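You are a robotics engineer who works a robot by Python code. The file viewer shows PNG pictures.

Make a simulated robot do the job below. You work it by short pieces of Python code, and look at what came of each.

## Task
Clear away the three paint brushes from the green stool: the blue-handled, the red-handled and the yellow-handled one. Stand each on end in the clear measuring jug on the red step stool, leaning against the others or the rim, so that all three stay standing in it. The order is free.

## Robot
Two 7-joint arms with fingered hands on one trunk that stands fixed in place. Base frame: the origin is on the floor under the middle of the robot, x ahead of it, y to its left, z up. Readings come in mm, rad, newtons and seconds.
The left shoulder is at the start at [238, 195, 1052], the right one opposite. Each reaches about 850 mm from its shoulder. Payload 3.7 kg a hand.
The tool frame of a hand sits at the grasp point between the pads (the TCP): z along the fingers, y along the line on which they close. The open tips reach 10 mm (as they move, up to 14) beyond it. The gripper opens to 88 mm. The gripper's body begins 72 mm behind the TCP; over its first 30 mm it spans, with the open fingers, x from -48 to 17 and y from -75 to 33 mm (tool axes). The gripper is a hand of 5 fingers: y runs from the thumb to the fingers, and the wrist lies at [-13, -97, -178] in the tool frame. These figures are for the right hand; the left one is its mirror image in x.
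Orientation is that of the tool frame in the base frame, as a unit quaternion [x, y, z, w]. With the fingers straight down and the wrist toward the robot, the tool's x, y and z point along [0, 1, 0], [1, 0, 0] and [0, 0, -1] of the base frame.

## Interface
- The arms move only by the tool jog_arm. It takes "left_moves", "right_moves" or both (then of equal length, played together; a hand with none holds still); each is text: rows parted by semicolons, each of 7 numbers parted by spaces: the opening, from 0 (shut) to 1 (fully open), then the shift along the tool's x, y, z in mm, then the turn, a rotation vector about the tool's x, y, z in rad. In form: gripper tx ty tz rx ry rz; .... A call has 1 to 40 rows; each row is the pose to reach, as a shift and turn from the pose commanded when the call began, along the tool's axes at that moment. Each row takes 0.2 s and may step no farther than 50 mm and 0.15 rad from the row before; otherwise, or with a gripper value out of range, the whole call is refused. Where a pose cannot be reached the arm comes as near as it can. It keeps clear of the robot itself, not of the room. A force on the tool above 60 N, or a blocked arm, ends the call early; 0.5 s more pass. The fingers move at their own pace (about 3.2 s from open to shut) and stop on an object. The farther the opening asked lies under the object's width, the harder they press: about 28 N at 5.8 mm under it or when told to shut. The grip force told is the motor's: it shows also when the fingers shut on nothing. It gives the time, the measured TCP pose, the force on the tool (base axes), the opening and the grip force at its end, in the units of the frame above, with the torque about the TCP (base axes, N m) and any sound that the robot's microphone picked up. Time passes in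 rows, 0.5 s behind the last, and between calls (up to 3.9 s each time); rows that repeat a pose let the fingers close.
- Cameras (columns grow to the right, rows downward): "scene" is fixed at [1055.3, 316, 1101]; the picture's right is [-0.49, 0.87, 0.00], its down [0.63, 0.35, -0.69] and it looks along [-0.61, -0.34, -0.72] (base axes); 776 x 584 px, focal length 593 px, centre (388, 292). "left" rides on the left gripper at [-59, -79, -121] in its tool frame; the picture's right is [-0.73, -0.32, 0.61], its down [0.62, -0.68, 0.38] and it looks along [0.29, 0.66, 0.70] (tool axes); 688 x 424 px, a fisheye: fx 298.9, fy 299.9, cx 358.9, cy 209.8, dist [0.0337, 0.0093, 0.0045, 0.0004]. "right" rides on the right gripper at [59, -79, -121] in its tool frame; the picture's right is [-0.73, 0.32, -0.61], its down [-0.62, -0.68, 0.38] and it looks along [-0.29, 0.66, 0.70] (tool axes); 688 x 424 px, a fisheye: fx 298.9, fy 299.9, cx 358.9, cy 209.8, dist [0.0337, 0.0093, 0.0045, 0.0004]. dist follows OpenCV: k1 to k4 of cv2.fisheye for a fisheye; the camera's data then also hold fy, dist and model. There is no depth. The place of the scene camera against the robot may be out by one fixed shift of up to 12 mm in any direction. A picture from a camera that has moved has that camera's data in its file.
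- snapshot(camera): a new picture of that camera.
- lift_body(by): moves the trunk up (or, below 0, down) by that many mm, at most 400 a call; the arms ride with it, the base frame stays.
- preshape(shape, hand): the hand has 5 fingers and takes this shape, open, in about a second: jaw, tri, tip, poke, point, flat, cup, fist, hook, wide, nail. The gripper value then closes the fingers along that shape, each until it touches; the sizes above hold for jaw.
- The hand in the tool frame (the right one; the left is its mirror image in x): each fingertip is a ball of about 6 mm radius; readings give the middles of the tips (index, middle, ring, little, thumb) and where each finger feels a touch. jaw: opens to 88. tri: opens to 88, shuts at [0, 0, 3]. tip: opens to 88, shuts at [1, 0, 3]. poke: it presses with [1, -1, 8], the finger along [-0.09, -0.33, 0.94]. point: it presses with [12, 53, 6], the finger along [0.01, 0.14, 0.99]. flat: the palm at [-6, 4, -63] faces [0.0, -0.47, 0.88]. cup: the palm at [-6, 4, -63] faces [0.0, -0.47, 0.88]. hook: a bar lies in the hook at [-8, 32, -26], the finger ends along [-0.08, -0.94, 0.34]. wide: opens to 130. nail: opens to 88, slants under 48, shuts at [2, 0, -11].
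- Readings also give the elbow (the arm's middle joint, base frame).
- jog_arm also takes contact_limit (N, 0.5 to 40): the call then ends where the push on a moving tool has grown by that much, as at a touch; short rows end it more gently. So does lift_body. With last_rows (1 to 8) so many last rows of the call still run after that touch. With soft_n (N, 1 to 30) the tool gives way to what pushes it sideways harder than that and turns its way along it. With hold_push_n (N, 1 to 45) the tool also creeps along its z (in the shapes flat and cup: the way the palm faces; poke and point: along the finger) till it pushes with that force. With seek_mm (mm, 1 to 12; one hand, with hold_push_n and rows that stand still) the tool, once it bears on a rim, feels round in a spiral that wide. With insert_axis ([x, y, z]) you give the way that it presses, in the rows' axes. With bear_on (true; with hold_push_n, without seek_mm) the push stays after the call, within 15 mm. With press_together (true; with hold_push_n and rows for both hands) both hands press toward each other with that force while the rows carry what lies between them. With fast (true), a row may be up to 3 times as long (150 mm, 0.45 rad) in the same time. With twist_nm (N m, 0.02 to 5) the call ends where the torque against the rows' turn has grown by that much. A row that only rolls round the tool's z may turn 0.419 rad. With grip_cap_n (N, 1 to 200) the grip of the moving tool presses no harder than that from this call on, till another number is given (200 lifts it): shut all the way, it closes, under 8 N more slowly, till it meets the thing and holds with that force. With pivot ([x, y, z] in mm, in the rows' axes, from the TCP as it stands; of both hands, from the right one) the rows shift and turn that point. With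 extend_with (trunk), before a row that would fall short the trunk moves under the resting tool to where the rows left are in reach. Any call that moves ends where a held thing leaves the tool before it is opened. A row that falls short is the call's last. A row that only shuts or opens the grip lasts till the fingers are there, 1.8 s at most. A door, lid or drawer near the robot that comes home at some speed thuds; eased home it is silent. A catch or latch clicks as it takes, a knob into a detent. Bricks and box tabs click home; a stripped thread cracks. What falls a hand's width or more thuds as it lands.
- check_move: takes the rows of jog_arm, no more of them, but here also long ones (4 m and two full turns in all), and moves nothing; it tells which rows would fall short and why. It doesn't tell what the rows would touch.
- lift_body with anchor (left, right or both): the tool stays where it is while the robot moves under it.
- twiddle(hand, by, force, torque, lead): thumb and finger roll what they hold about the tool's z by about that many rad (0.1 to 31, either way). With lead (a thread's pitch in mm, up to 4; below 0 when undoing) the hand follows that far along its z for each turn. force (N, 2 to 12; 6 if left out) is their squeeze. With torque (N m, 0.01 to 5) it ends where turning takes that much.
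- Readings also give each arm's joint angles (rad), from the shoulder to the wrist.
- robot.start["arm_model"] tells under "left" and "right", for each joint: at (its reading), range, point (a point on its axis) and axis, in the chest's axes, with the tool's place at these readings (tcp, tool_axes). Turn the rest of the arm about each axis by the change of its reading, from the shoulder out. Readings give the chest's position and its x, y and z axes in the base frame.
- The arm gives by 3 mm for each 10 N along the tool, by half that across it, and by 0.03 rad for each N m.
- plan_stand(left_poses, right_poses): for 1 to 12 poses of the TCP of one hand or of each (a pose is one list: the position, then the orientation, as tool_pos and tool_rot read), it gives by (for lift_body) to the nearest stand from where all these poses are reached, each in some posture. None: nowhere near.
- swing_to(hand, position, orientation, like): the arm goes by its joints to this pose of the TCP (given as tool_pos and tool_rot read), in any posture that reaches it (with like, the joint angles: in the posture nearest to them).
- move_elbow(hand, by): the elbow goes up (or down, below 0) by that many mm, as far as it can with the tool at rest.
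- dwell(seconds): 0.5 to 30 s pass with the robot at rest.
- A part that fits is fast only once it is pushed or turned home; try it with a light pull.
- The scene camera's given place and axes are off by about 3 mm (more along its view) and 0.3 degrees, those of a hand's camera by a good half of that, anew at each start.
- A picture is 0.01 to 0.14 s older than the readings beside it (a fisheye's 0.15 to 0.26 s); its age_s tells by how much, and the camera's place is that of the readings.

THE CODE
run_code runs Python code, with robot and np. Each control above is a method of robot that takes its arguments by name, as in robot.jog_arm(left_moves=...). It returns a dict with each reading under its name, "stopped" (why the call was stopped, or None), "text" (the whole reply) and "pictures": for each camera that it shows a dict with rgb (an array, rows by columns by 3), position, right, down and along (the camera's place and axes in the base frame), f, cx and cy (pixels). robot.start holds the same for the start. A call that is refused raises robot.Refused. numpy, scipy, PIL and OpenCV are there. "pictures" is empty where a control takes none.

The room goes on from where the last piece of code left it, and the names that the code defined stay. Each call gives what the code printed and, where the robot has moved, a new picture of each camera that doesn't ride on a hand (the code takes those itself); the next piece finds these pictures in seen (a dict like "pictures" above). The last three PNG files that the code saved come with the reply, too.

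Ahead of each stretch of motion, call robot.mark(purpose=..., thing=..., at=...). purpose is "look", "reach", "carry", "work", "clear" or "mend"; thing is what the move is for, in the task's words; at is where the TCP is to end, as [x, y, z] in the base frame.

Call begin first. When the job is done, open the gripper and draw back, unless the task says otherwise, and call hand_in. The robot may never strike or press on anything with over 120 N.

Request:
begin()

```text
The code runs in /workdir/runs/start0.
time: 0.0
left_tool_pos: [475.9, 51.6, 640.3]
left_tool_rot: [0.707, 0.707, 0.0, 0.0]
left_wrist_force: [0.4, -0.9, 0.4]
left_ft_torque: [-0.02, 0.01, 0.0]
left_gripper_width: 87.7
left_grip_force: 0.2
left_shape: jaw
left_fingertips: [[-4.8, 48.7, 2.7], [8.0, 49.3, 4.0], [22.8, 50.2, 0.1], [36.4, 48.8, -16.4], [0.6, -50.2, 0.8]]
left_joint angles: [0.318, 0.185, -0.628, 2.354, -0.447, -1.401, 0.579]
left_elbow: [135.8, 237.3, 733.6]
right_tool_pos: [398.8, -346.7, 680.2]
right_tool_rot: [0.706, 0.708, 0.0, 0.0]
right_wrist_force: [0.4, 0.1, 0.0]
right_ft_torque: [0.01, 0.01, 0.02]
right_gripper_width: 87.8
right_grip_force: 0.0
right_shape: jaw
right_fingertips: [[5.7, 48.6, 2.2], [-9.2, 49.8, 3.1], [-22.7, 50.7, 0.1], [-36.0, 47.5, -16.3], [0.4, -49.4, 1.5]]
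right_joint angles: [-0.6, 0.759, 0.553, 2.494, 0.445, -0.695, 0.52]
right_elbow: [22.5, -436.4, 963.4]
trunk travel left (down, up): [-82.0, 334.0]
chest position: [222.3, 0.3, 1065.0]
chest axes: [[0.7663, 0.0001, -0.6424], [-0.0002, 1.0, 0.0], [0.6424, 0.0001, 0.7663]]
at 0 s; pictures: scene
```

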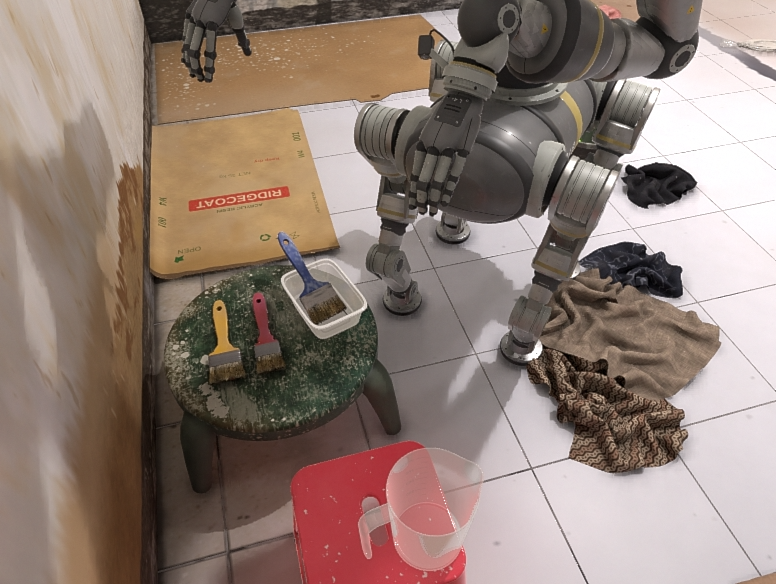

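```python
from PIL import Image
import cv2, json
print({k:(v if k not in('pictures','text') else '...') for k,v in robot.start.items()})
P={}
for c in ['scene','left','right']:
    r=robot.snapshot(camera=c)
    p=r['pictures'][c]; P[c]=p
    print(c,{k:v for k,v in p.items() if k!='rgb'})
im=Image.fromarray(P['scene']['rgb']); im.crop((140,200,520,584)).resize((1140,1152),Image.LANCZOS).save('s.png')
Image.fromarray(P['left']['rgb']).resize((1376,848),Image.LANCZOS).save('l.png')
Image.fromarray(P['right']['rgb']).resize((1376,848),Image.LANCZOS).save('r.png')
```

```text
{'stopped': None, 'text': '...', 'time': 0.0, 'left_tool_pos': [475.9, 51.6, 640.3], 'left_tool_rot': [0.707, 0.707, 0.0, 0.0], 'left_wrist_force': [0.4, -0.9, 0.4], 'left_ft_torque': [-0.02, 0.01, 0.0], 'left_gripper_width': 87.7, 'left_grip_force': 0.2, 'left_shape': 'jaw', 'left_fingertips': [[-4.8, 48.7, 2.7], [8.0, 49.3, 4.0], [22.8, 50.2, 0.1], [36.4, 48.8, -16.4], [0.6, -50.2, 0.8]], 'left_joint angles': [0.318, 0.185, -0.628, 2.354, -0.447, -1.401, 0.579], 'left_elbow': [135.8, 237.3, 733.6], 'right_tool_pos': [398.8, -346.7, 680.2], 'right_tool_rot': [0.706, 0.708, 0.0, 0.0], 'right_wrist_force': [0.4, 0.1, 0.0], 'right_ft_torque': [0.01, 0.01, 0.02], 'right_gripper_width': 87.8, 'right_grip_force': 0.0, 'right_shape': 'jaw', 'right_fingertips': [[5.7, 48.6, 2.2], [-9.2, 49.8, 3.1], [-22.7, 50.7, 0.1], [-36.0, 47.5, -16.3], [0.4, -49.4, 1.5]], 'right_joint angles': [-0.6, 0.759, 0.553, 2.494, 0.445, -0.695, 0.52], 'right_elbow': [22.5, -436.4, 963.4], 'trunk travel left (down, up)': [-82.0, 334.0], 'chest position': [222.3, 0.3, 1065.0], 'chest axes': [[0.7663, 0.0001, -0.6424], [-0.0002, 1.0, 0.0], [0.6424, 0.0001, 0.7663]], 'pictures': '...', 'arm_model': {'left': {'at': [0.31817, 0.18466,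 -0.62867, 2.35497, -0.4468, -1.40115, 0.57893], 'range': [[-1.15192, 2.96706], [-0.40143, 2.56563], [-2.56563, 2.56563], [0.03491, 2.51327], [-2.86234, 2.86234], [-2.00713, 2.00713], [-3.00197, 3.00197]], 'point': [[20.0, 125.0, 0.0], [20.0, 195.0, 0.0], [50.7, 213.3, -93.2], [146.4, 238.7, -306.2], [204.4, 177.4, -247.6], [277.6, 64.8, -87.6], [331.2, 64.8, -100.0]], 'axis': [[0.0, -1.0, 0.0], [0.9498, 0.0, 0.3129], [-0.3076, -0.1836, 0.9336], [-0.5121, -0.795, -0.325], [-0.3506, 0.539, -0.7659], [-0.1231, -0.8372, -0.5328], [-0.9743, -0.0001, 0.2254]], 'slides': [False, False, False, False, False, False, False], 'tcp': [466.1, 52.2, -161.6], 'tool_axes': [[-0.0002, 1.0, -0.0002], [0.7663, 0.0003, 0.6425], [0.6425, 0.0, -0.7663]]}, 'right': {'at': [-0.60057, 0.75887, 0.5524, 2.49373, 0.44541, -0.69429, 0.52028], 'range': [[-1.15192, 2.96706], [-0.40143, 2.56563], [-2.56563, 2.56563], [0.03491, 2.51327], [-2.86234, 2.86234], [-2.00713, 2.00713], [-3.00197, 3.00197]], 'point': [[20.0, -125.0, 0.0], [20.0, -195.0, 0.0], [-20.9, -263.7, -59.8], [-89.3, -435.4, -204.7], [10.9, -425.6, -183.9], [193.5, -359.0, -107.3], [247.0, -359.0, -119.7]], 'axis': [[0.0, -1.0, 0.0], [-0.825, 0.0, 0.5651], [-0.4101, -0.688, -0.5987], [-0.1019, -0.6177, 0.7798], [0.874, 0.3188, 0.3668], [0.1127, -0.8671, 0.4851], [0.9741, 0.0002, -0.2259]], 'slides': [False, False, False, False, False, False, False], 'tcp': [381.9, -346.4, -181.4], 'tool_axes': [[-0.0004, 1.0, -0.0011], [0.7667, 0.001, 0.642], [0.642, -0.0005, -0.7667]]}}}
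scene {'position': array([1055.3,  316. , 1101. ]), 'right': array([-0.4894,  0.8721,  0.    ]), 'down': array([ 0.6279,  0.3524, -0.6939]), 'along': array([-0.6052, -0.3396, -0.72  ]), 'f': 592.8, 'cx': 388.0, 'cy': 292.0, 'age_s': 0.089}
left {'position': array([396.2,  -5.3, 761.1]), 'right': array([-0.323 , -0.7258, -0.6074]), 'down': array([-0.6814,  0.6238, -0.3829]), 'along': array([ 0.6568,  0.2902, -0.696 ]), 'f': 298.9, 'cx': 358.9, 'cy': 209.8, 'fy': 299.9, 'dist': array([0.0337, 0.0093, 0.0045, 0.0004]), 'model': 'fisheye', 'age_s': 0.206}
right {'position': array([ 319.6, -287.4,  800.6]), 'right': array([ 0.3243, -0.7243,  0.6085]), 'down': array([-0.6802, -0.6256, -0.3821]), 'along': array([ 0.6574, -0.2901, -0.6955]), 'f': 298.9, 'cx': 358.9, 'cy': 209.8, 'fy': 299.9, 'dist': array([0.0337, 0.0093, 0.0045, 0.0004]), 'model': 'fisheye', 'age_s': 0.21}
at 0 s; pictures: s.png, l.png, r.png
```

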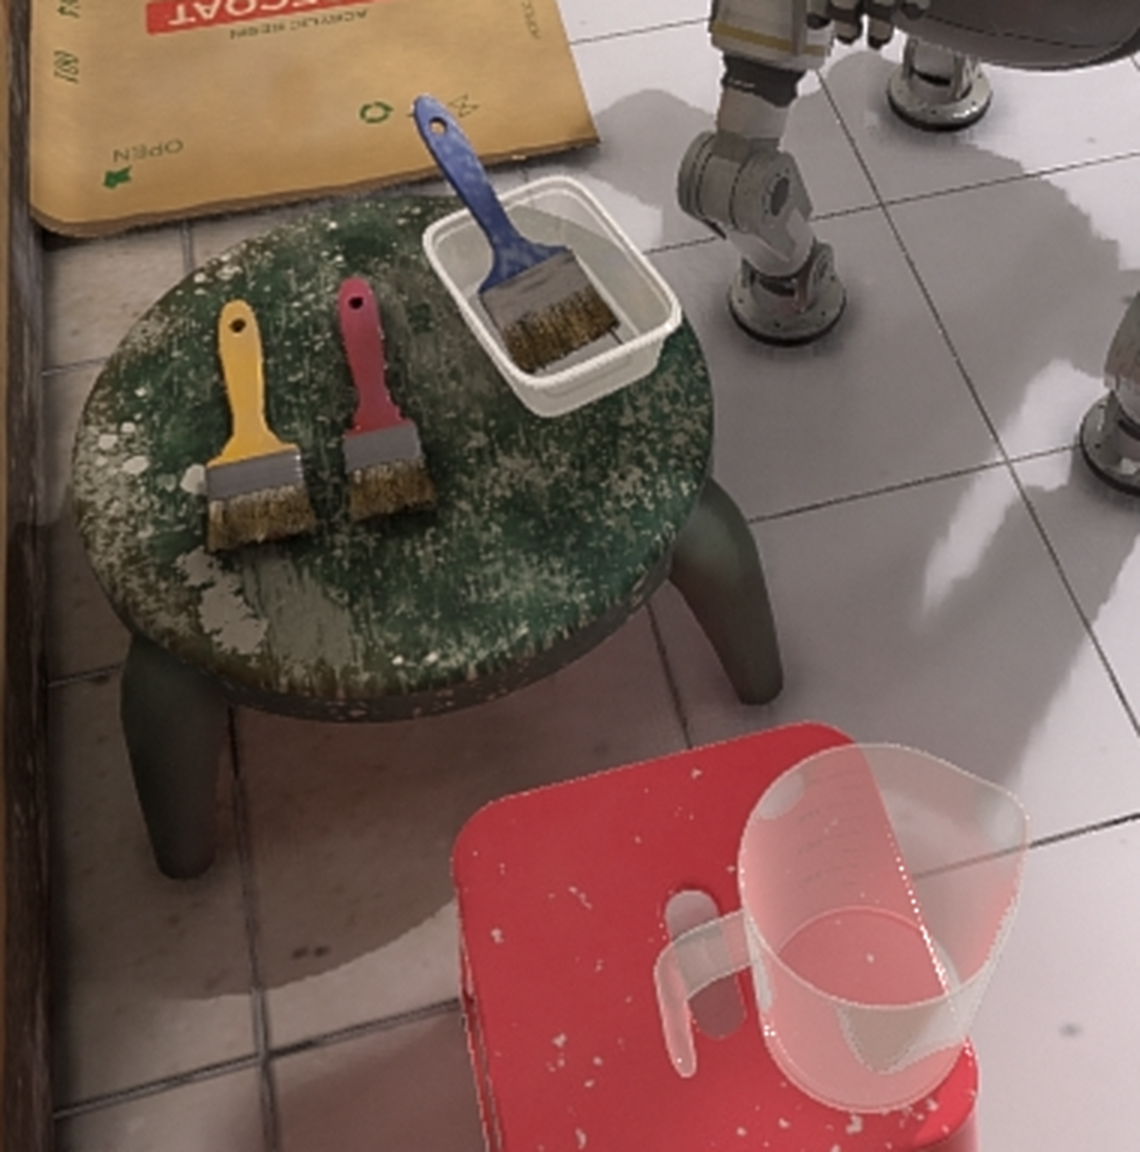

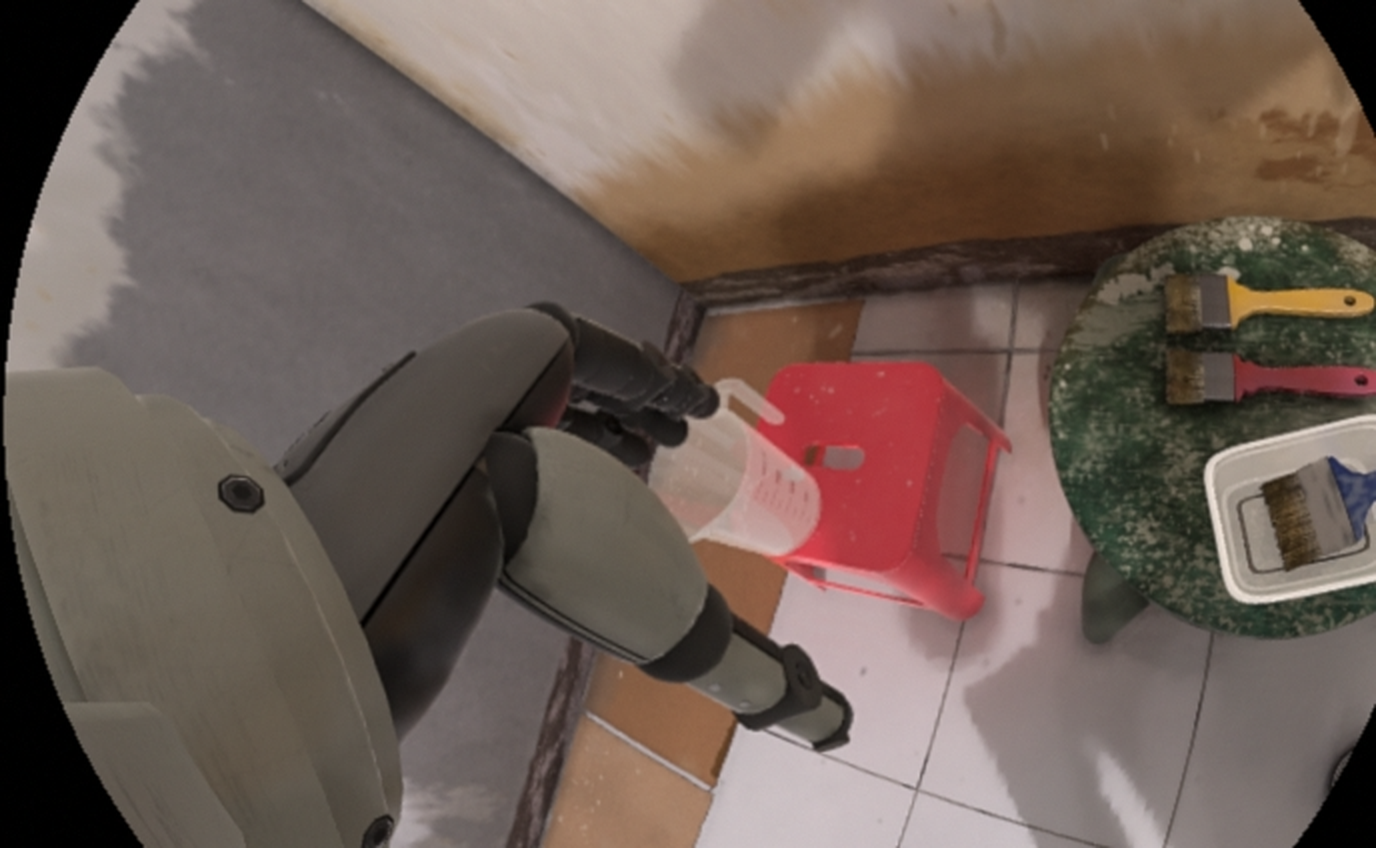

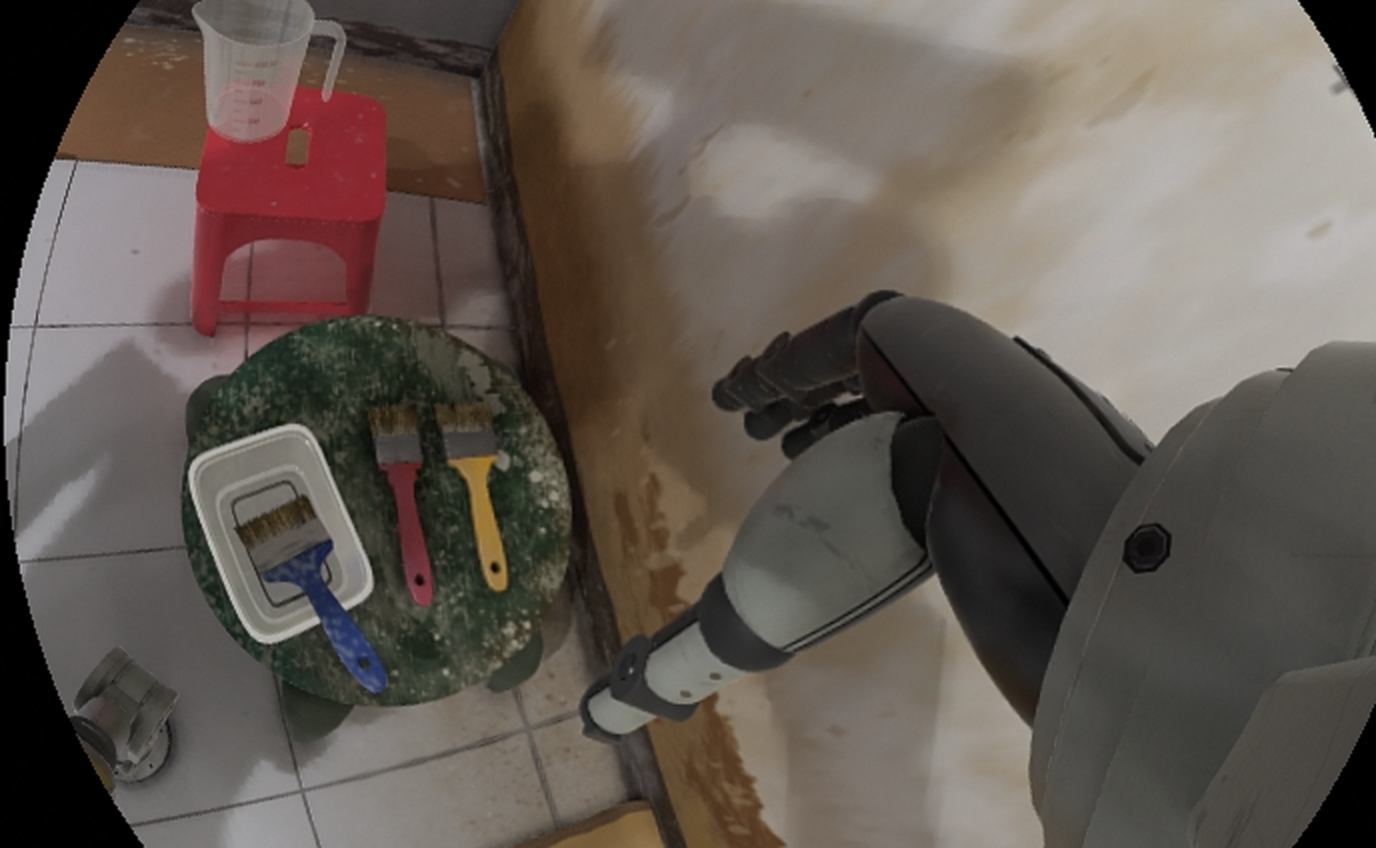

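```python
from scipy.spatial.transform import Rotation as R
from PIL import ImageDraw
def ray(p,u,v):
    if p.get('model')=='fisheye':
        K=np.array([[p['f'],0,p['cx']],[0,p['fy'],p['cy']],[0,0,1]])
        xd=(u-p['cx'])/p['f']; yd=(v-p['cy'])/p['fy']; td=np.hypot(xd,yd); t=td; k=p['dist']
        for _ in range(30): t=td/(1+k[0]*t**2+k[1]*t**4+k[2]*t**6+k[3]*t**8)
        s=np.sin(t)/max(td,1e-9); c=np.array([xd*s,yd*s,np.cos(t)])
    else:
        c=np.array([(u-p['cx'])/p['f'],(v-p['cy'])/p['f'],1])
    d=c[0]*p['right']+c[1]*p['down']+c[2]*p['along']
    return np.array(p['position'],float),d/np.linalg.norm(d)
def proj(p,X):
    d=np.array(X,float)-p['position']; x,y,z=d@p['right'],d@p['down'],d@p['along']
    if p.get('model')=='fisheye':
        r=np.hypot(x,y); t=np.arctan2(r,z); k=p['dist']; td=t*(1+k[0]*t**2+k[1]*t**4+k[2]*t**6+k[3]*t**8)
        return np.stack([p['cx']+p['f']*td*x/r,p['cy']+p['fy']*td*y/r],-1)
    return np.stack([p['cx']+p['f']*x/z,p['cy']+p['f']*y/z],-1)
def tri(obs):
    A=np.zeros((3,3));b=np.zeros(3);rs=[]
    for p,u,v in obs:
        o,d=ray(p,u,v); M=np.eye(3)-np.outer(d,d); A+=M;b+=M@o; rs.append((o,M))
    X=np.linalg.solve(A,b)
    return X.round(1),[round(float(np.linalg.norm(M@(X-o))),1) for o,M in rs]
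def onz(p,u,v,z):
    o,d=ray(p,u,v); return (o+d*(z-o[2])/d[2]).round(1)
def crop(p,box,s,name,pts=None,grid=10):
    im=Image.fromarray(p['rgb']).crop(box); im=im.resize((im.width*s,im.height*s),Image.BICUBIC)
    d=ImageDraw.Draw(im)
    for x in range((box[0]//grid+1)*grid,box[2],grid):
        X=(x-box[0]+.5)*s; d.line([X,0,X,8],fill='cyan'); d.text((X-8,10),str(x),fill='cyan')
    for y in range((box[1]//grid+1)*grid,box[3],grid):
        Y=(y-box[1]+.5)*s; d.line([0,Y,8,Y],fill='cyan'); d.text((10,Y-5),str(y),fill='cyan')
    if pts is not None:
        for q in pts:
            u,v=proj(p,q); X=(u-box[0]+.5)*s;Y=(v-box[1]+.5)*s; d.ellipse([X-2,Y-2,X+2,Y+2],fill='lime')
    im.save(name)
crop(P['scene'],(190,220,380,400),6,'s.png')
crop(P['left'],(560,115,688,315),6,'l.png')
crop(P['right'],(85,190,275,360),6,'r.png')
```

```text
at 0 s; pictures: s.png, l.png, r.png
```

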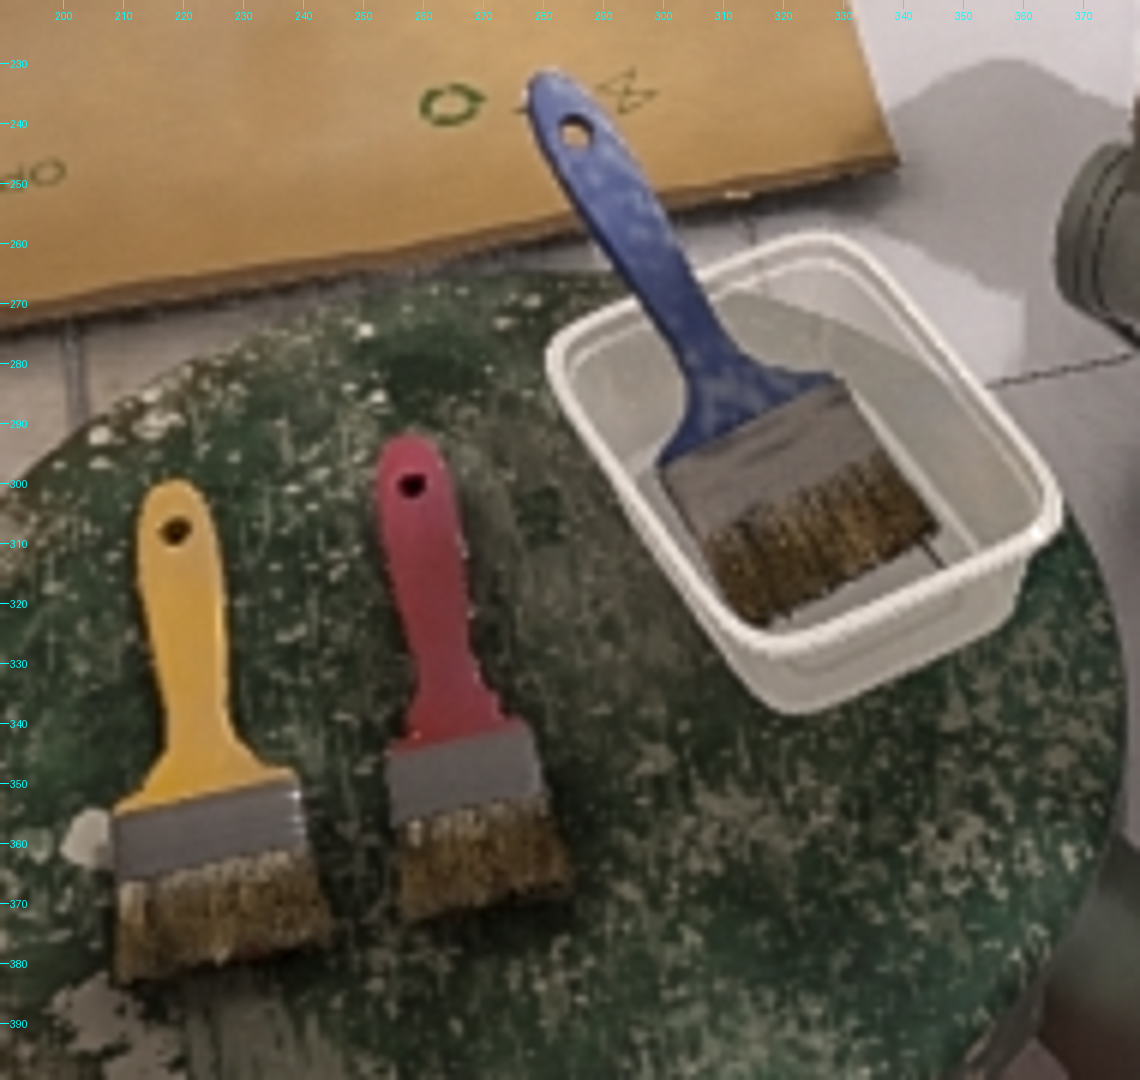

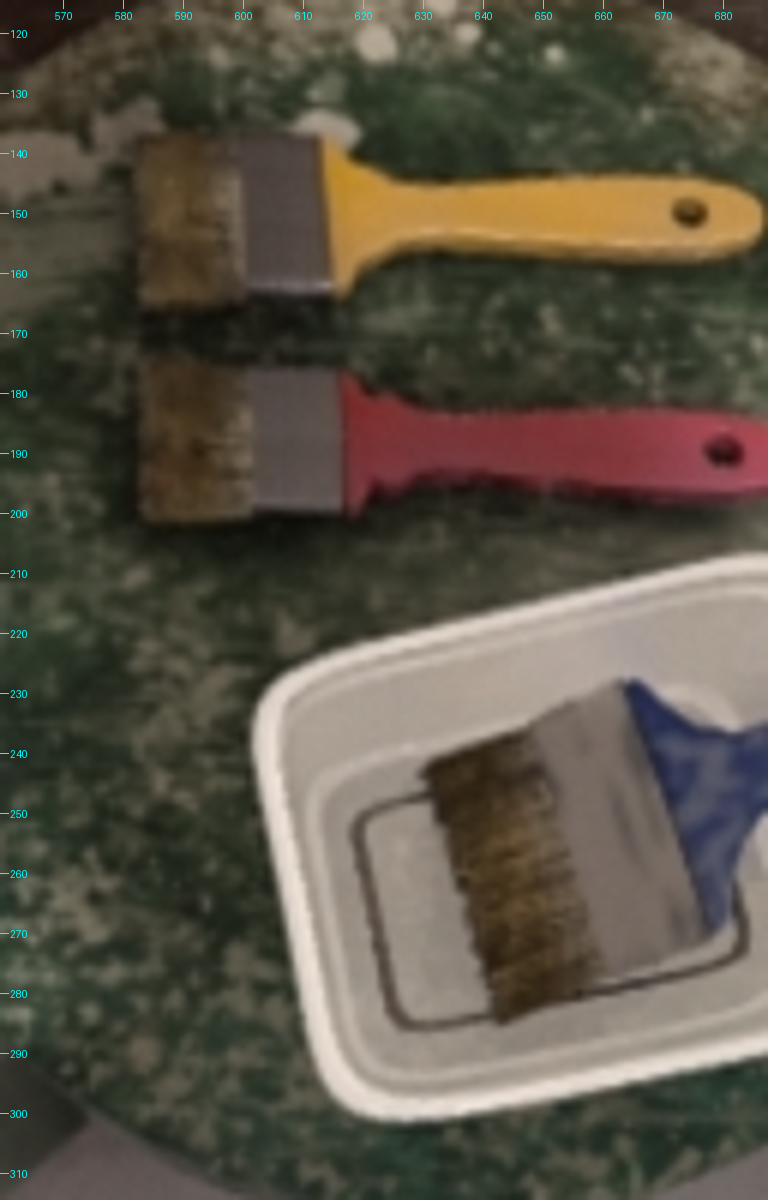

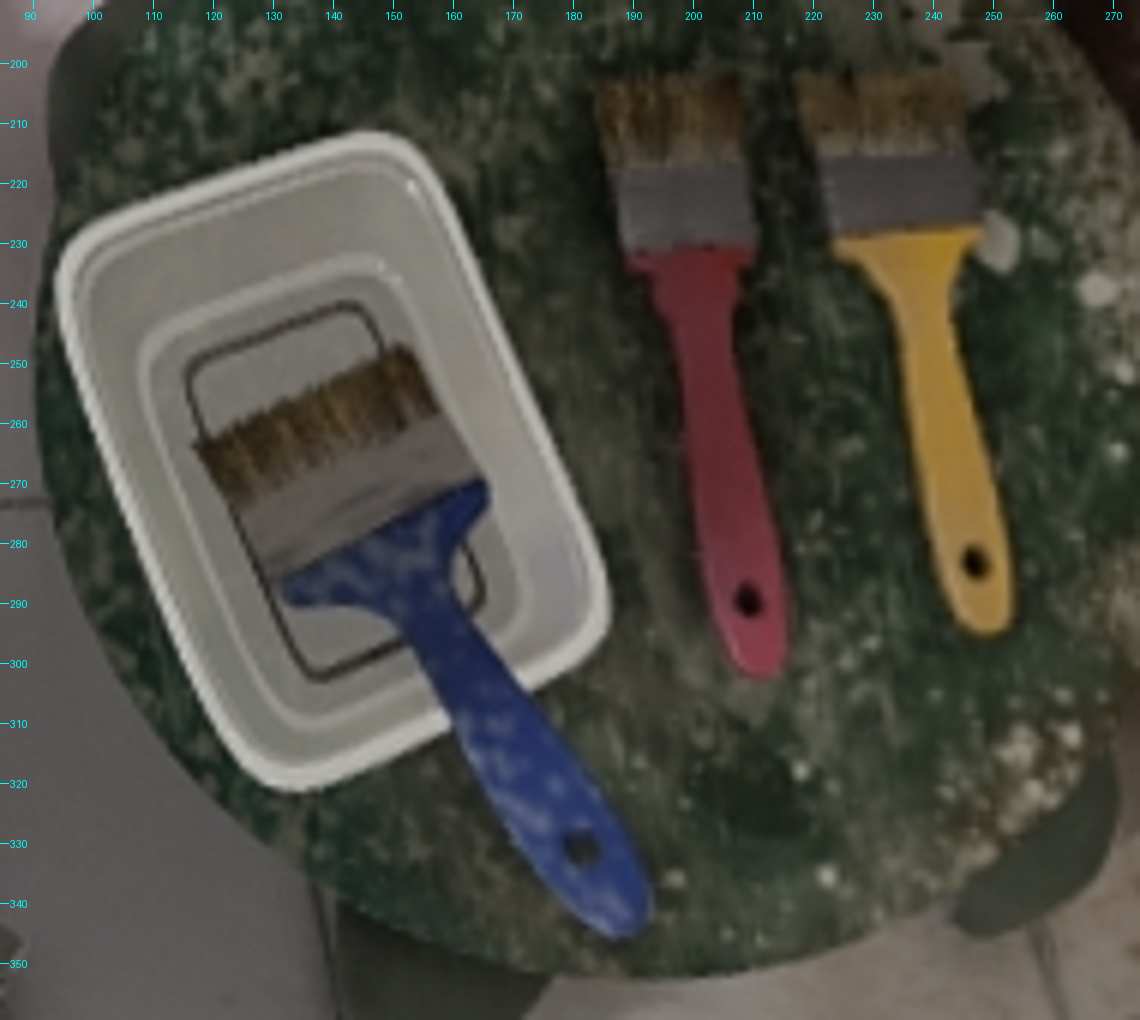

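```python
def S(x,y): return (P['scene'],190+x/6-.5,220+y/6-.5)
def L(x,y): return (P['left'],560+x/6-.5,115+y/6-.5)
def Rr(x,y): return (P['right'],85+x/6-.5,190+y/6-.5)
F={
'y_hole':[S(176,530),L(689,212),Rr(975,563)],
'y_end':[S(174,482),L(764,215),Rr(987,632)],
'y_fer_out':[S(113,814),L(321,138),Rr(980,226)],
'y_fer_in':[S(295,780),L(334,291),Rr(833,238)],
'y_br_out':[S(116,982),L(138,135),Rr(962,70)],
'y_br_in':[S(331,940),L(140,306),Rr(797,78)],
'r_hole':[S(412,485),L(724,451),Rr(748,600)],
'r_end':[S(410,438),Rr(758,677)],
'r_fer_out':[S(388,753),L(341,371),Rr(752,246)],
'r_fer_in':[S(528,724),L(344,512),Rr(623,251)],
'r_br_out':[S(405,920),L(140,355),Rr(742,76)],
'r_br_in':[S(573,886),L(140,520),Rr(594,84)],
'b_hole':[S(576,130),Rr(581,848)],
'b_end':[S(542,73),Rr(630,935)],
'b_fer_out':[S(660,466),L(622,681),Rr(480,478)],
'b_fer_in':[S(838,380),L(712,935),Rr(280,582)],
'b_br_out':[S(755,628),L(424,768),Rr(405,345)],
'b_br_in':[S(940,528),L(497,1023),Rr(194,444)],
'spot':[S(90,838),L(328,130),Rr(992,242)],
}
X={}
for k,o in F.items():
    X[k]=tri(o)[0]; print(k,*tri(o), tri(o[1:]) if len(o)==3 else '')
crop(P['scene'],(345,435,500,584),7,'s.png')
crop(P['left'],(310,170,430,300),8,'l.png')
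crop(P['right'],(85,0,205,120),8,'r.png')
```

```text
y_hole [ 517.2 -379.7  214.9] [0.9, 0.2, 0.8] (array([ 517.9, -380.6,  213.6]), [0.2, 0.2])
y_end [ 499.8 -395.7  214.5] [1.1, 0.6, 0.6] (array([ 499.8, -396. ,  215.3]), [0.1, 0.1])
y_fer_out [ 620.2 -316.1  215.2] [0.2, 0.1, 0.1] (array([ 620.2, -316.1,  215.3]), [0.0, 0.0])
y_fer_in [ 581.  -276.8  213.5] [0.8, 0.2, 0.8] (array([ 581.3, -277.3,  213.2]), [0.4, 0.4])
y_br_out [ 667.5 -275.7  211.8] [1.1, 0.6, 0.6] (array([ 667.4, -276.1,  212.5]), [0.1, 0.1])
y_br_in [ 622.8 -230.3  209.3] [1.3, 0.6, 1.2] (array([ 624.4, -231.2,  206.9]), [0.0, 0.0])
r_hole [ 461.2 -323.9  214.3] [1.1, 0.4, 0.8] (array([ 461.4, -324.5,  214.2]), [0.2, 0.2])
r_end [ 442.6 -339.8  212.3] [1.2, 1.2] 
r_fer_out [ 559.4 -256.6  215.8] [1.1, 0.7, 0.7] (array([ 560.1, -257.3,  214.6]), [0.3, 0.3])
r_fer_in [ 528.  -224.2  216. ] [0.6, 0.4, 1.0] (array([ 528.7, -224.6,  214.6]), [0.6, 0.6])
r_br_out [ 607.9 -214.9  212.9] [3.0, 1.9, 1.6] (array([ 609.3, -216.5,  211.7]), [0.8, 0.8])
r_br_in [ 570.2 -178.   209.6] [1.7, 0.5, 1.3] (array([ 571.4, -178.8,  207.7]), [0.1, 0.1])
b_hole [ 358.9 -316.9  299.5] [1.3, 1.3] 
b_end [ 346.9 -338.7  307. ] [1.1, 1.1] 
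b_fer_out [ 434.1 -236.   243.8] [1.1, 0.4, 0.8] (array([ 434.5, -236.6,  242.9]), [0.0, 0.0])
b_fer_in [ 371.9 -207.5  243.7] [2.2, 0.6, 2.3] (array([ 372.5, -208.6,  242.9]), [1.3, 1.3])
b_br_out [ 457.4 -187.8  212.7] [3.0, 1.0, 2.1] (array([ 458.3, -189.2,  212. ]), [0.5, 0.5])
b_br_in [ 391.1 -157.   214.1] [2.7, 1.0, 1.9] (array([ 392.1, -158.2,  211.9]), [0.2, 0.2])
spot [ 624.8 -324.8  203.8] [0.8, 1.7, 1.2] (array([ 622.4, -323.5,  208.8]), [0.8, 0.8])
at 0 s; pictures: s.png, l.png, r.png
```

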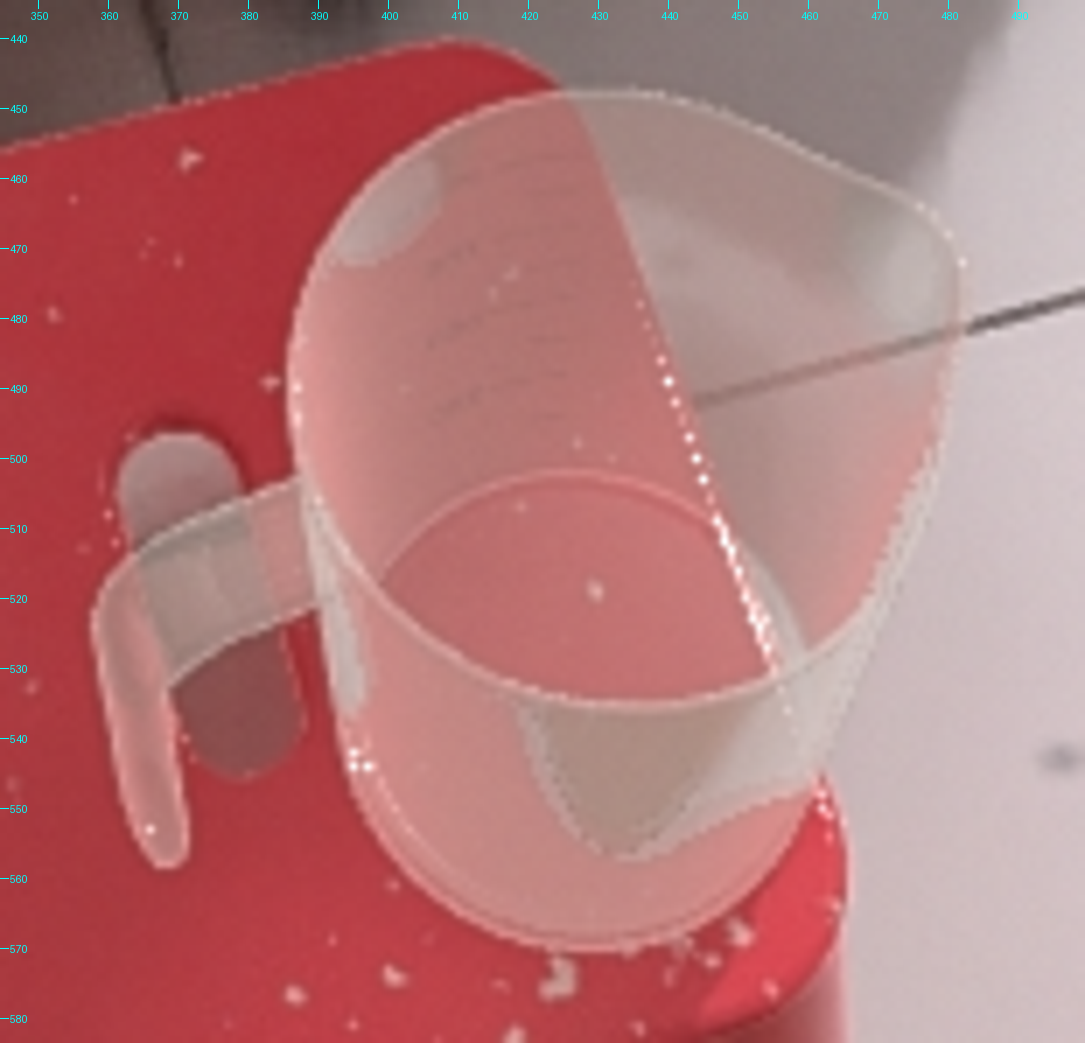

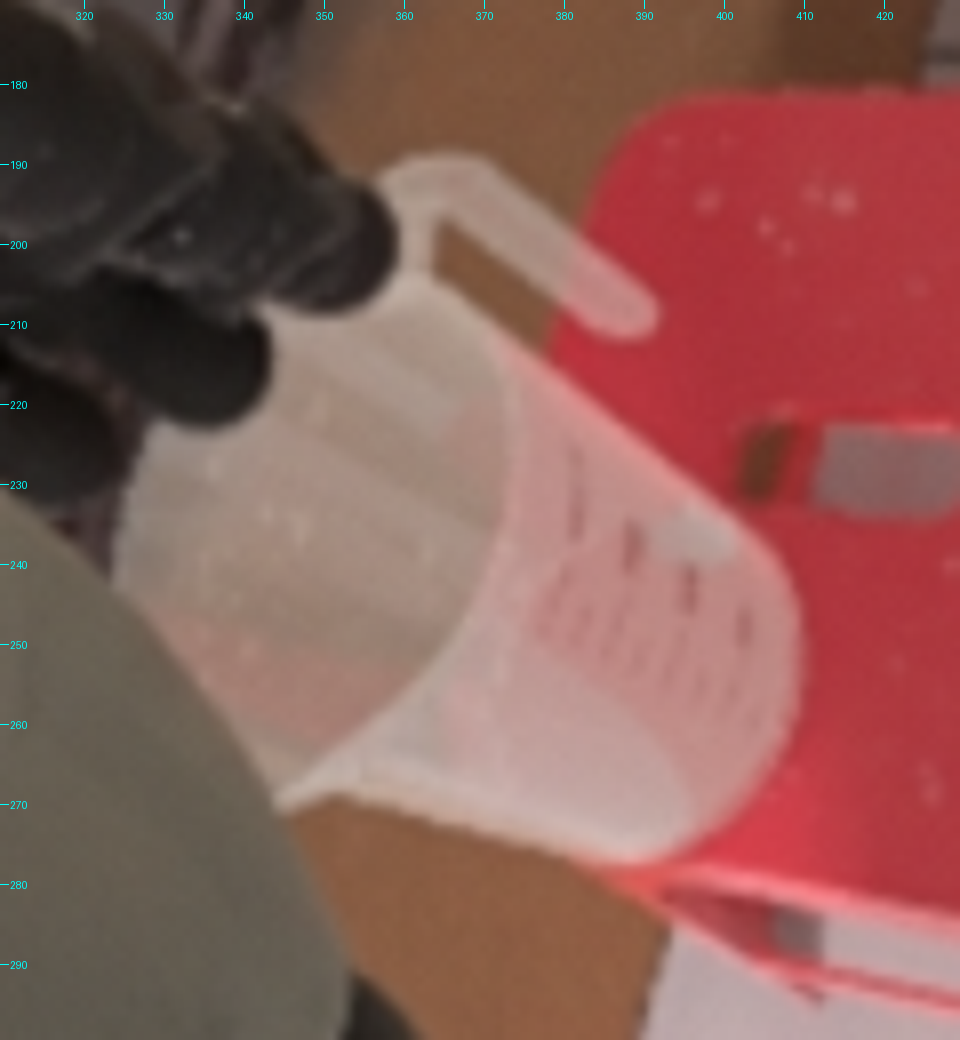

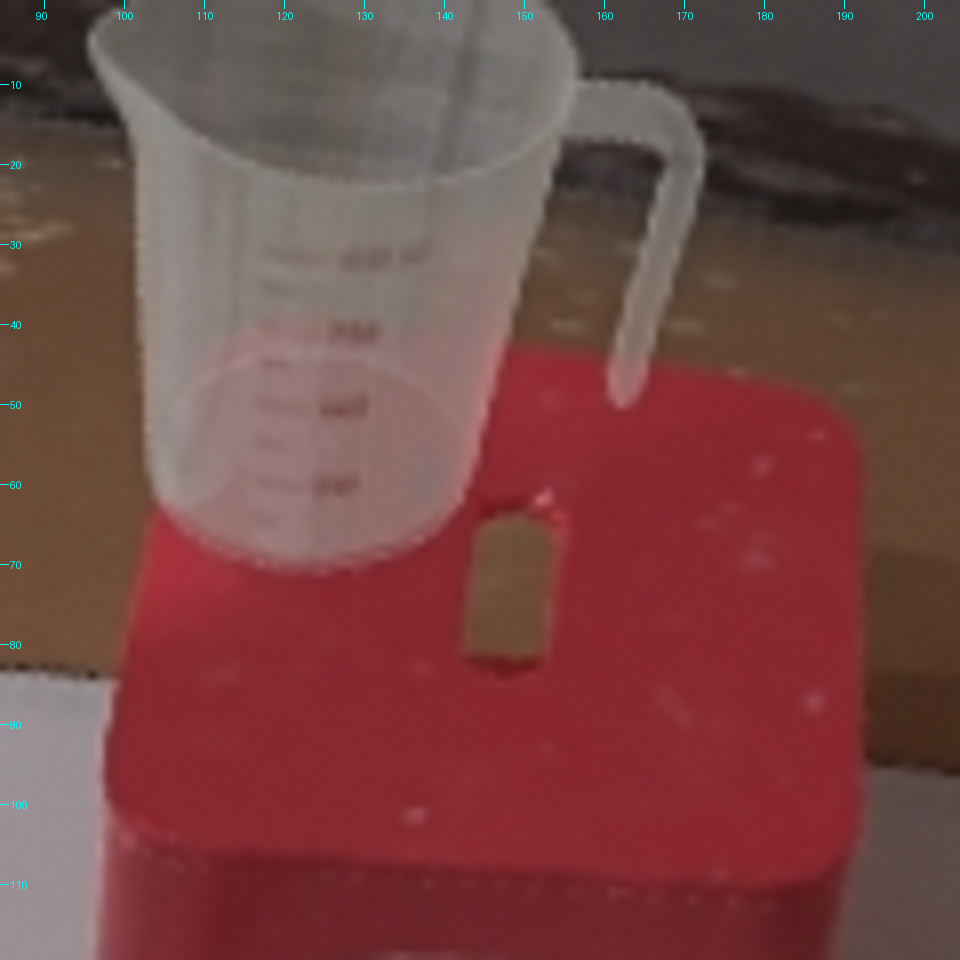

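```python
from scipy.optimize import least_squares
def S2(x,y): return (P['scene'],345+x/7-.5,435+y/7-.5)
def L2(x,y): return (P['left'],310+x/8-.5,170+y/8-.5)
def R2(x,y): return (P['right'],85+x/8-.5,0+y/8-.5)
def fitc(obs,x0):
    def f(q): return [np.hypot(*( (lambda o,d:o+d*(q[2]-o[2])/d[2])(*ray(*o))[:2]-q[:2]))-q[3] for o in obs]
    r=least_squares(f,x0); return r.x.round(1),np.round(r.fun,1)
rim=[S2(290,390),S2(330,245),S2(440,130),S2(560,92),S2(310,495),S2(400,615),S2(520,690),S2(650,708),S2(780,680),S2(870,590),
 L2(512,420),L2(502,520),L2(470,610),L2(490,345),L2(115,550),L2(135,460),
 R2(380,186),R2(300,178),R2(480,168),R2(560,110),R2(578,65),R2(550,10)]
print('rim',fitc(rim,[800,200,400,55]))
base=[S2(590,950),S2(450,915),S2(370,825),S2(720,915),S2(790,840),L2(800,660),L2(780,750),L2(720,825),L2(650,858),L2(790,590),R2(310,572),R2(220,552),R2(400,555),R2(455,510),R2(165,505)]
print('base',fitc(base,[800,200,250,45]))
print('spout',tri([S2(955,240),L2(275,805),R2(90,40)]))
print('hend',tri([S2(168,865),L2(650,325),R2(622,405)]))
print('spot',tri([S2(189,158),R2(414,816)]))
# tub rim
for z in (255,260,265):
    print(z,[onz(*S(*q),z)[:2] for q in [(552,345),(825,235),(1058,520),(765,652)]],[onz(*Rr(*q),z)[:2] for q in [(600,640),(280,790),(60,255),(400,135)]])
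# wall base
print('wall',[onz(P['scene'],u,v,0) for u,v in [(152,45),(153,280),(156,430),(157,580)]])
print('wall',[onz(P['right'],u/2,v/2,0) for u,v in [(476,75),(487,200),(515,340),(650,800)]])
print('wall2',[onz(P['left'],u/2,v/2,0) for u,v in [(705,310),(590,670),(545,840)]])
print('stool',[onz(P['scene'],140+u/3,200+v/3,203) for u,v in [(75,470),(380,195),(712,430),(350,695),(150,625),(600,600)]])
```

```text
rim (array([728. , 195.8, 379.9,  59.3]), array([-1.4, -1.8, -0.2,  0.3, -1.2, -2. , -0.9, -0.5,  1. , -0.9,  0.1,
       -1.8, -2. ,  1.1, -0.3,  2.4,  2.3,  1.4,  1.7,  0.5,  1.8,  0.4]))
base (array([729.9, 195.2, 232.4,  48.8]), array([-1.5, -1.4, -2.3,  1.4,  3.1, -0.4, -0.7, -1.3, -1.6,  1.4,  0.6,
       -0.1,  1.7,  1.5, -0.5]))
spout (array([671.7, 235.3, 377.2]), [5.0, 5.5, 1.2])
hend (array([806. , 139.5, 256.7]), [5.0, 4.0, 1.0])
spot (array([661.4,  62.7, 235.1]), [1.9, 1.9])
255 [array([ 413.2, -292.4]), array([ 322.1, -242. ]), array([ 398.5, -101.8]), array([ 491.2, -152.9])] [array([ 415.6, -292.9]), array([ 327.2, -243.8]), array([ 401.6, -102.1]), array([ 496.9, -153.3])]
260 [array([ 417. , -288.8]), array([ 326.5, -238.7]), array([402.3, -99.4]), array([ 494.6, -150.2])] [array([ 414.7, -292.8]), array([ 327.2, -244.2]), array([ 400.8, -103.8]), array([ 495.3, -154.5])]
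265 [array([ 420.8, -285.2]), array([ 330.8, -235.4]), array([406.2, -96.9]), array([ 497.9, -147.4])] [array([ 413.9, -292.8]), array([ 327.1, -244.6]), array([ 400.1, -105.5]), array([ 493.7, -155.8])]
wall [array([ -661.8, -1814.1,     0. ]), array([ 394.2, -763.9,    0. ]), array([ 721.2, -432. ,    0. ]), array([ 941.3, -213.3,    0. ])]
wall [array([1379.6,  236.8,    0. ]), array([1113.6,  -21.1,    0. ]), array([ 914.1, -238.6,    0. ]), array([ 412.9, -782.1,    0. ])]
wall2 [array([1377.9,  231.8,    0. ]), array([841.7, 763.2,   0. ]), array([ 577.4, 1004.4,    0. ])]
stool [array([ 657.4, -394.1,  203. ]), array([ 359.2, -380.8,  203. ]), array([431.4, -57.9, 203. ]), array([ 700.7, -141.2,  203. ]), array([ 721.2, -273.2,  203. ]), array([576.6, -51.1, 203. ])]
at 0 s; pictures: none, as the robot has not moved
```

```python
for o in [[S(365,328),Rr(828,876)],[Rr(1097,289),L(377,43),(P['scene'],140+135/3-.5,200+464/3-.5)],[S(98,435),Rr(1070,733)]]:
    print(tri(o))
def unit(v): v=np.array(v,float); return v/np.linalg.norm(v)
def frame(az,el,roll=0):
    # tool x along azimuth az, dipping by el; y horizontal to the right of it; z = x cross y
    a,e=np.radians([az,el]); x=np.array([np.cos(a)*np.cos(e),np.sin(a)*np.cos(e),-np.sin(e)]); y=np.array([np.sin(a),-np.cos(a),0]); 
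    return R.from_matrix(np.c_[x,y,np.cross(x,y)])*R.from_rotvec([np.radians(roll),0,0])
def jframe(az,phi,roll=0):
    a,e=np.radians([az,phi]); z=np.array([np.cos(a)*np.cos(e),np.sin(a)*np.cos(e),-np.sin(e)]); y=np.array([-np.sin(a),np.cos(a),0])
    return R.from_matrix(np.c_[np.cross(y,z),y,z])*R.from_rotvec([0,0,np.radians(roll)])
print(frame(45,-12).as_matrix().round(2)); print(jframe(20,12).as_matrix().round(2))
def ps(p,r):
    o=robot.plan_stand(right_poses=[list(map(float,p))+list(map(float,r.as_quat()))]); return o
print(ps([530,-365,209],frame(45,-12)))
for th in (0,12,20,30): print(th,ps([530,-365,209],frame(45,-th)).get('by'))
for az in (-20,0,15,30,50):
    print(az,[ps([729,195,410],jframe(az,ph)).get('by') for ph in (0,10,20,30,40)])
```

```text
(array([ 402.6, -392.6,  206.3]), [1.3, 1.3])
(array([ 635.2, -365.5,  204.2]), [0.3, 0.3, 0.4])
(array([ 489.7, -440.2,  205.4]), [0.3, 0.3])
[[ 0.69  0.71  0.15]
 [ 0.69 -0.71  0.15]
 [ 0.21  0.   -0.98]]
[[-0.2  -0.34  0.92]
 [-0.07  0.94  0.33]
 [-0.98  0.   -0.21]]
{'stopped': None, 'text': 'by: None', 'by': None, 'pictures': {}}
0 None
12 None
20 None
30 None
-20 [None, None, None, None, None]
0 [None, None, None, None, None]
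15 [None, None, None, None, None]
30 [None, None, None, None, None]
50 [None, None, None, None, None]
at 0 s; pictures: scene
```

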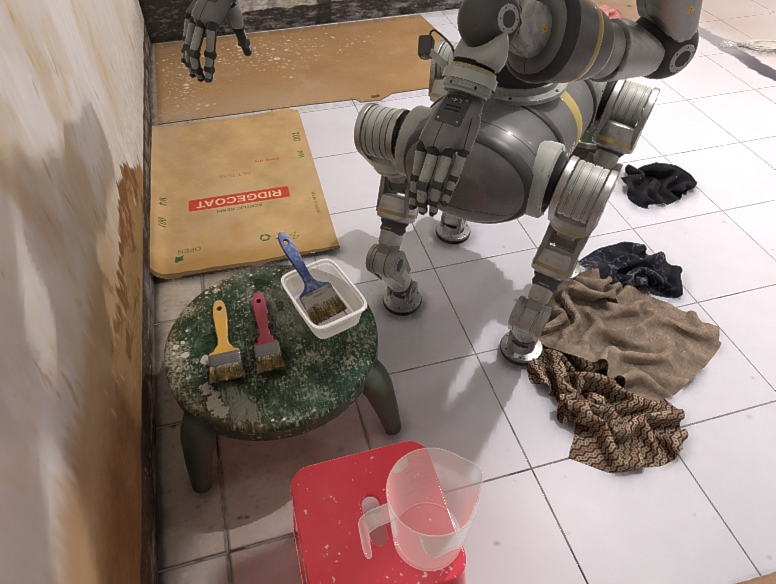

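```python
AM=robot.start['arm_model']
def fk(side,q,full=False):
    m=AM[side]; Rm=np.eye(3); t=np.zeros(3); pts=[]
    for i in range(7):
        a=unit(m['axis'][i]); p=np.array(m['point'][i]); pts.append(Rm@p+t)
        Ri=cv2.Rodrigues(a*(q[i]-m['at'][i]))[0]
        t=t+Rm@(p-Ri@p); Rm=Rm@Ri
    T=np.array(m['tool_axes']).T
    return (Rm@np.array(m['tcp'])+t,Rm@T,pts) if full else (Rm@np.array(m['tcp'])+t,Rm@T)
st=robot.start
Cp=np.array(st['chest position']); Ca=np.array(st['chest axes']).T
p,Rm,pts=fk('right',st['right_joint angles'],True); print(Cp+Ca@p,(Ca@Rm).round(2)); print([(Cp+Ca@x).round() for x in pts]); print([(Rm.T@(x-p)).round() for x in pts])
p,Rm,pts=fk('right',[0,0,0,0,0,0,0],True); print(p,Rm.round(2),np.round(pts))
for z in (600,400,300,260,230,209):
    print(z,[ps([x,y,z],frame(az,0))['by'] for x,y in [(530,-365),(475,-310),(600,-296)] for az in (90,45)])
```

```text
[ 398.79786382 -346.28154961  680.90324295] [[-0.  1.  0.]
 [ 1.  0. -0.]
 [-0.  0. -1.]]
[array([ 238., -125., 1052.]), array([ 238., -195., 1052.]), array([ 168., -263., 1033.]), array([  23., -435.,  965.]), array([ 113., -425.,  917.]), array([ 302., -359.,  859.]), array([ 335., -359.,  815.])]
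[array([ 221., -161., -372.]), array([ 151., -161., -372.]), array([  83., -231., -352.]), array([ -89., -376., -284.]), array([ -79., -286., -236.]), array([ -13.,  -97., -178.]), array([ -13.,  -64., -134.])]
[  -9.66109535 -182.39310631 -840.29445524] [[-0.   0.8 -0.6]
 [ 1.   0.  -0. ]
 [-0.  -0.6 -0.8]] [[  20. -125.    0.]
 [  20. -195.    0.]
 [  20. -195. -100.]
 [  50. -195. -333.]
 [  20. -195. -431.]
 [  20. -195. -640.]
 [  20. -195. -695.]]
600 [0.0, 0.0, 0.0, 0.0, 0.0, 0.0]
400 [0.0, 0.0, 0.0, 0.0, 0.0, 0.0]
300 [None, None, 0.0, 0.0, None, None]
260 [None, None, None, None, None, None]
230 [None, None, None, None, None, None]
209 [None, None, None, None, None, None]
at 0 s; pictures: scene
```

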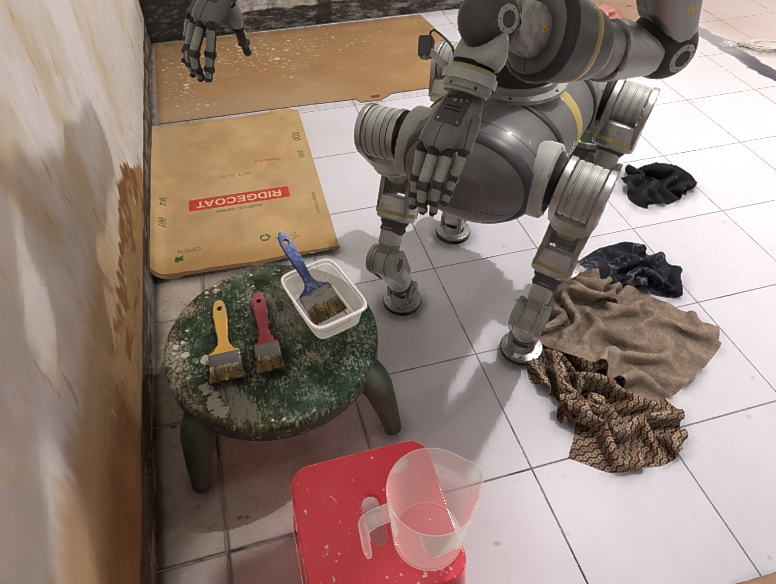

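```python
cmd={'right':(np.array(st['right_tool_pos']),R.from_quat(st['right_tool_rot'])),'left':(np.array(st['left_tool_pos']),R.from_quat(st['left_tool_rot']))}
def rows(side,poses):
    p0,r0=cmd[side]; out=[]
    for g,p,r in poses:
        t=r0.inv().apply(np.array(p,float)-p0); w=(r0.inv()*r).as_rotvec()
        out.append('%.3f %.2f %.2f %.2f %.4f %.4f %.4f'%(g,*t,*w))
    return '; '.join(out)
for p,r in [([530,-365,211],frame(45,-12)),([475,-310,211],frame(45,0)),([475,-310,260],frame(45,0)),([729,195,410],jframe(15,25))]:
    o=robot.check_move(right_moves=rows('right',[(1,p,r)])); print(o['text']); print()
print(o.keys())
```

```text
right hand would fall short: row 1 (row 1: the arm is stretched; short by 68.0 mm and 0.122 rad; no clear posture reaches the last pose from here; with extend_with the robot looks for a place from which the rows are in reach)
right fingertips at the last pose, as now bent (base frame): [[568.0, -396.0, 210.0], [559.0, -406.0, 206.0], [549.0, -417.0, 206.0], [536.0, -426.0, 219.0], [495.0, -330.0, 210.0]]

right hand would fall short: row 1 (row 1: the arm would meet the robot's body; short by 119.0 mm and 0.192 rad; the last pose is in reach with the trunk moved by -50.0 mm; with extend_with the robot looks for a place from which the rows are in reach)
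right fingertips at the last pose, as now bent (base frame): [[513.0, -341.0, 209.0], [504.0, -352.0, 208.0], [494.0, -362.0, 211.0], [483.0, -370.0, 227.0], [440.0, -275.0, 210.0]]

right hand would fall short: row 1 (row 1: the arm would meet the robot's body; short by 70.0 mm and 0.122 rad; another posture of the arm reaches the last pose; with extend_with the robot looks for a place from which the rows are in reach)
right fingertips at the last pose, as now bent (base frame): [[513.0, -341.0, 258.0], [504.0, -352.0, 257.0], [494.0, -362.0, 260.0], [483.0, -369.0, 276.0], [440.0, -275.0, 259.0]]

right hand would fall short: row 1 (row 1: the arm is stretched; short by 80.0 mm and 0.227 rad; no clear posture reaches the last pose from here; with extend_with the robot looks for a place from which the rows are in reach)
right fingertips at the last pose, as now bent (base frame): [[717.0, 242.0, 404.0], [723.0, 245.0, 417.0], [726.0, 245.0, 431.0], [718.0, 241.0, 449.0], [744.0, 146.0, 409.0]]

dict_keys(['stopped', 'text', 'right hand would fall short', 'right fingertips at the last pose, as now bent (base frame)', 'pictures'])
at 0 s; pictures: scene
```

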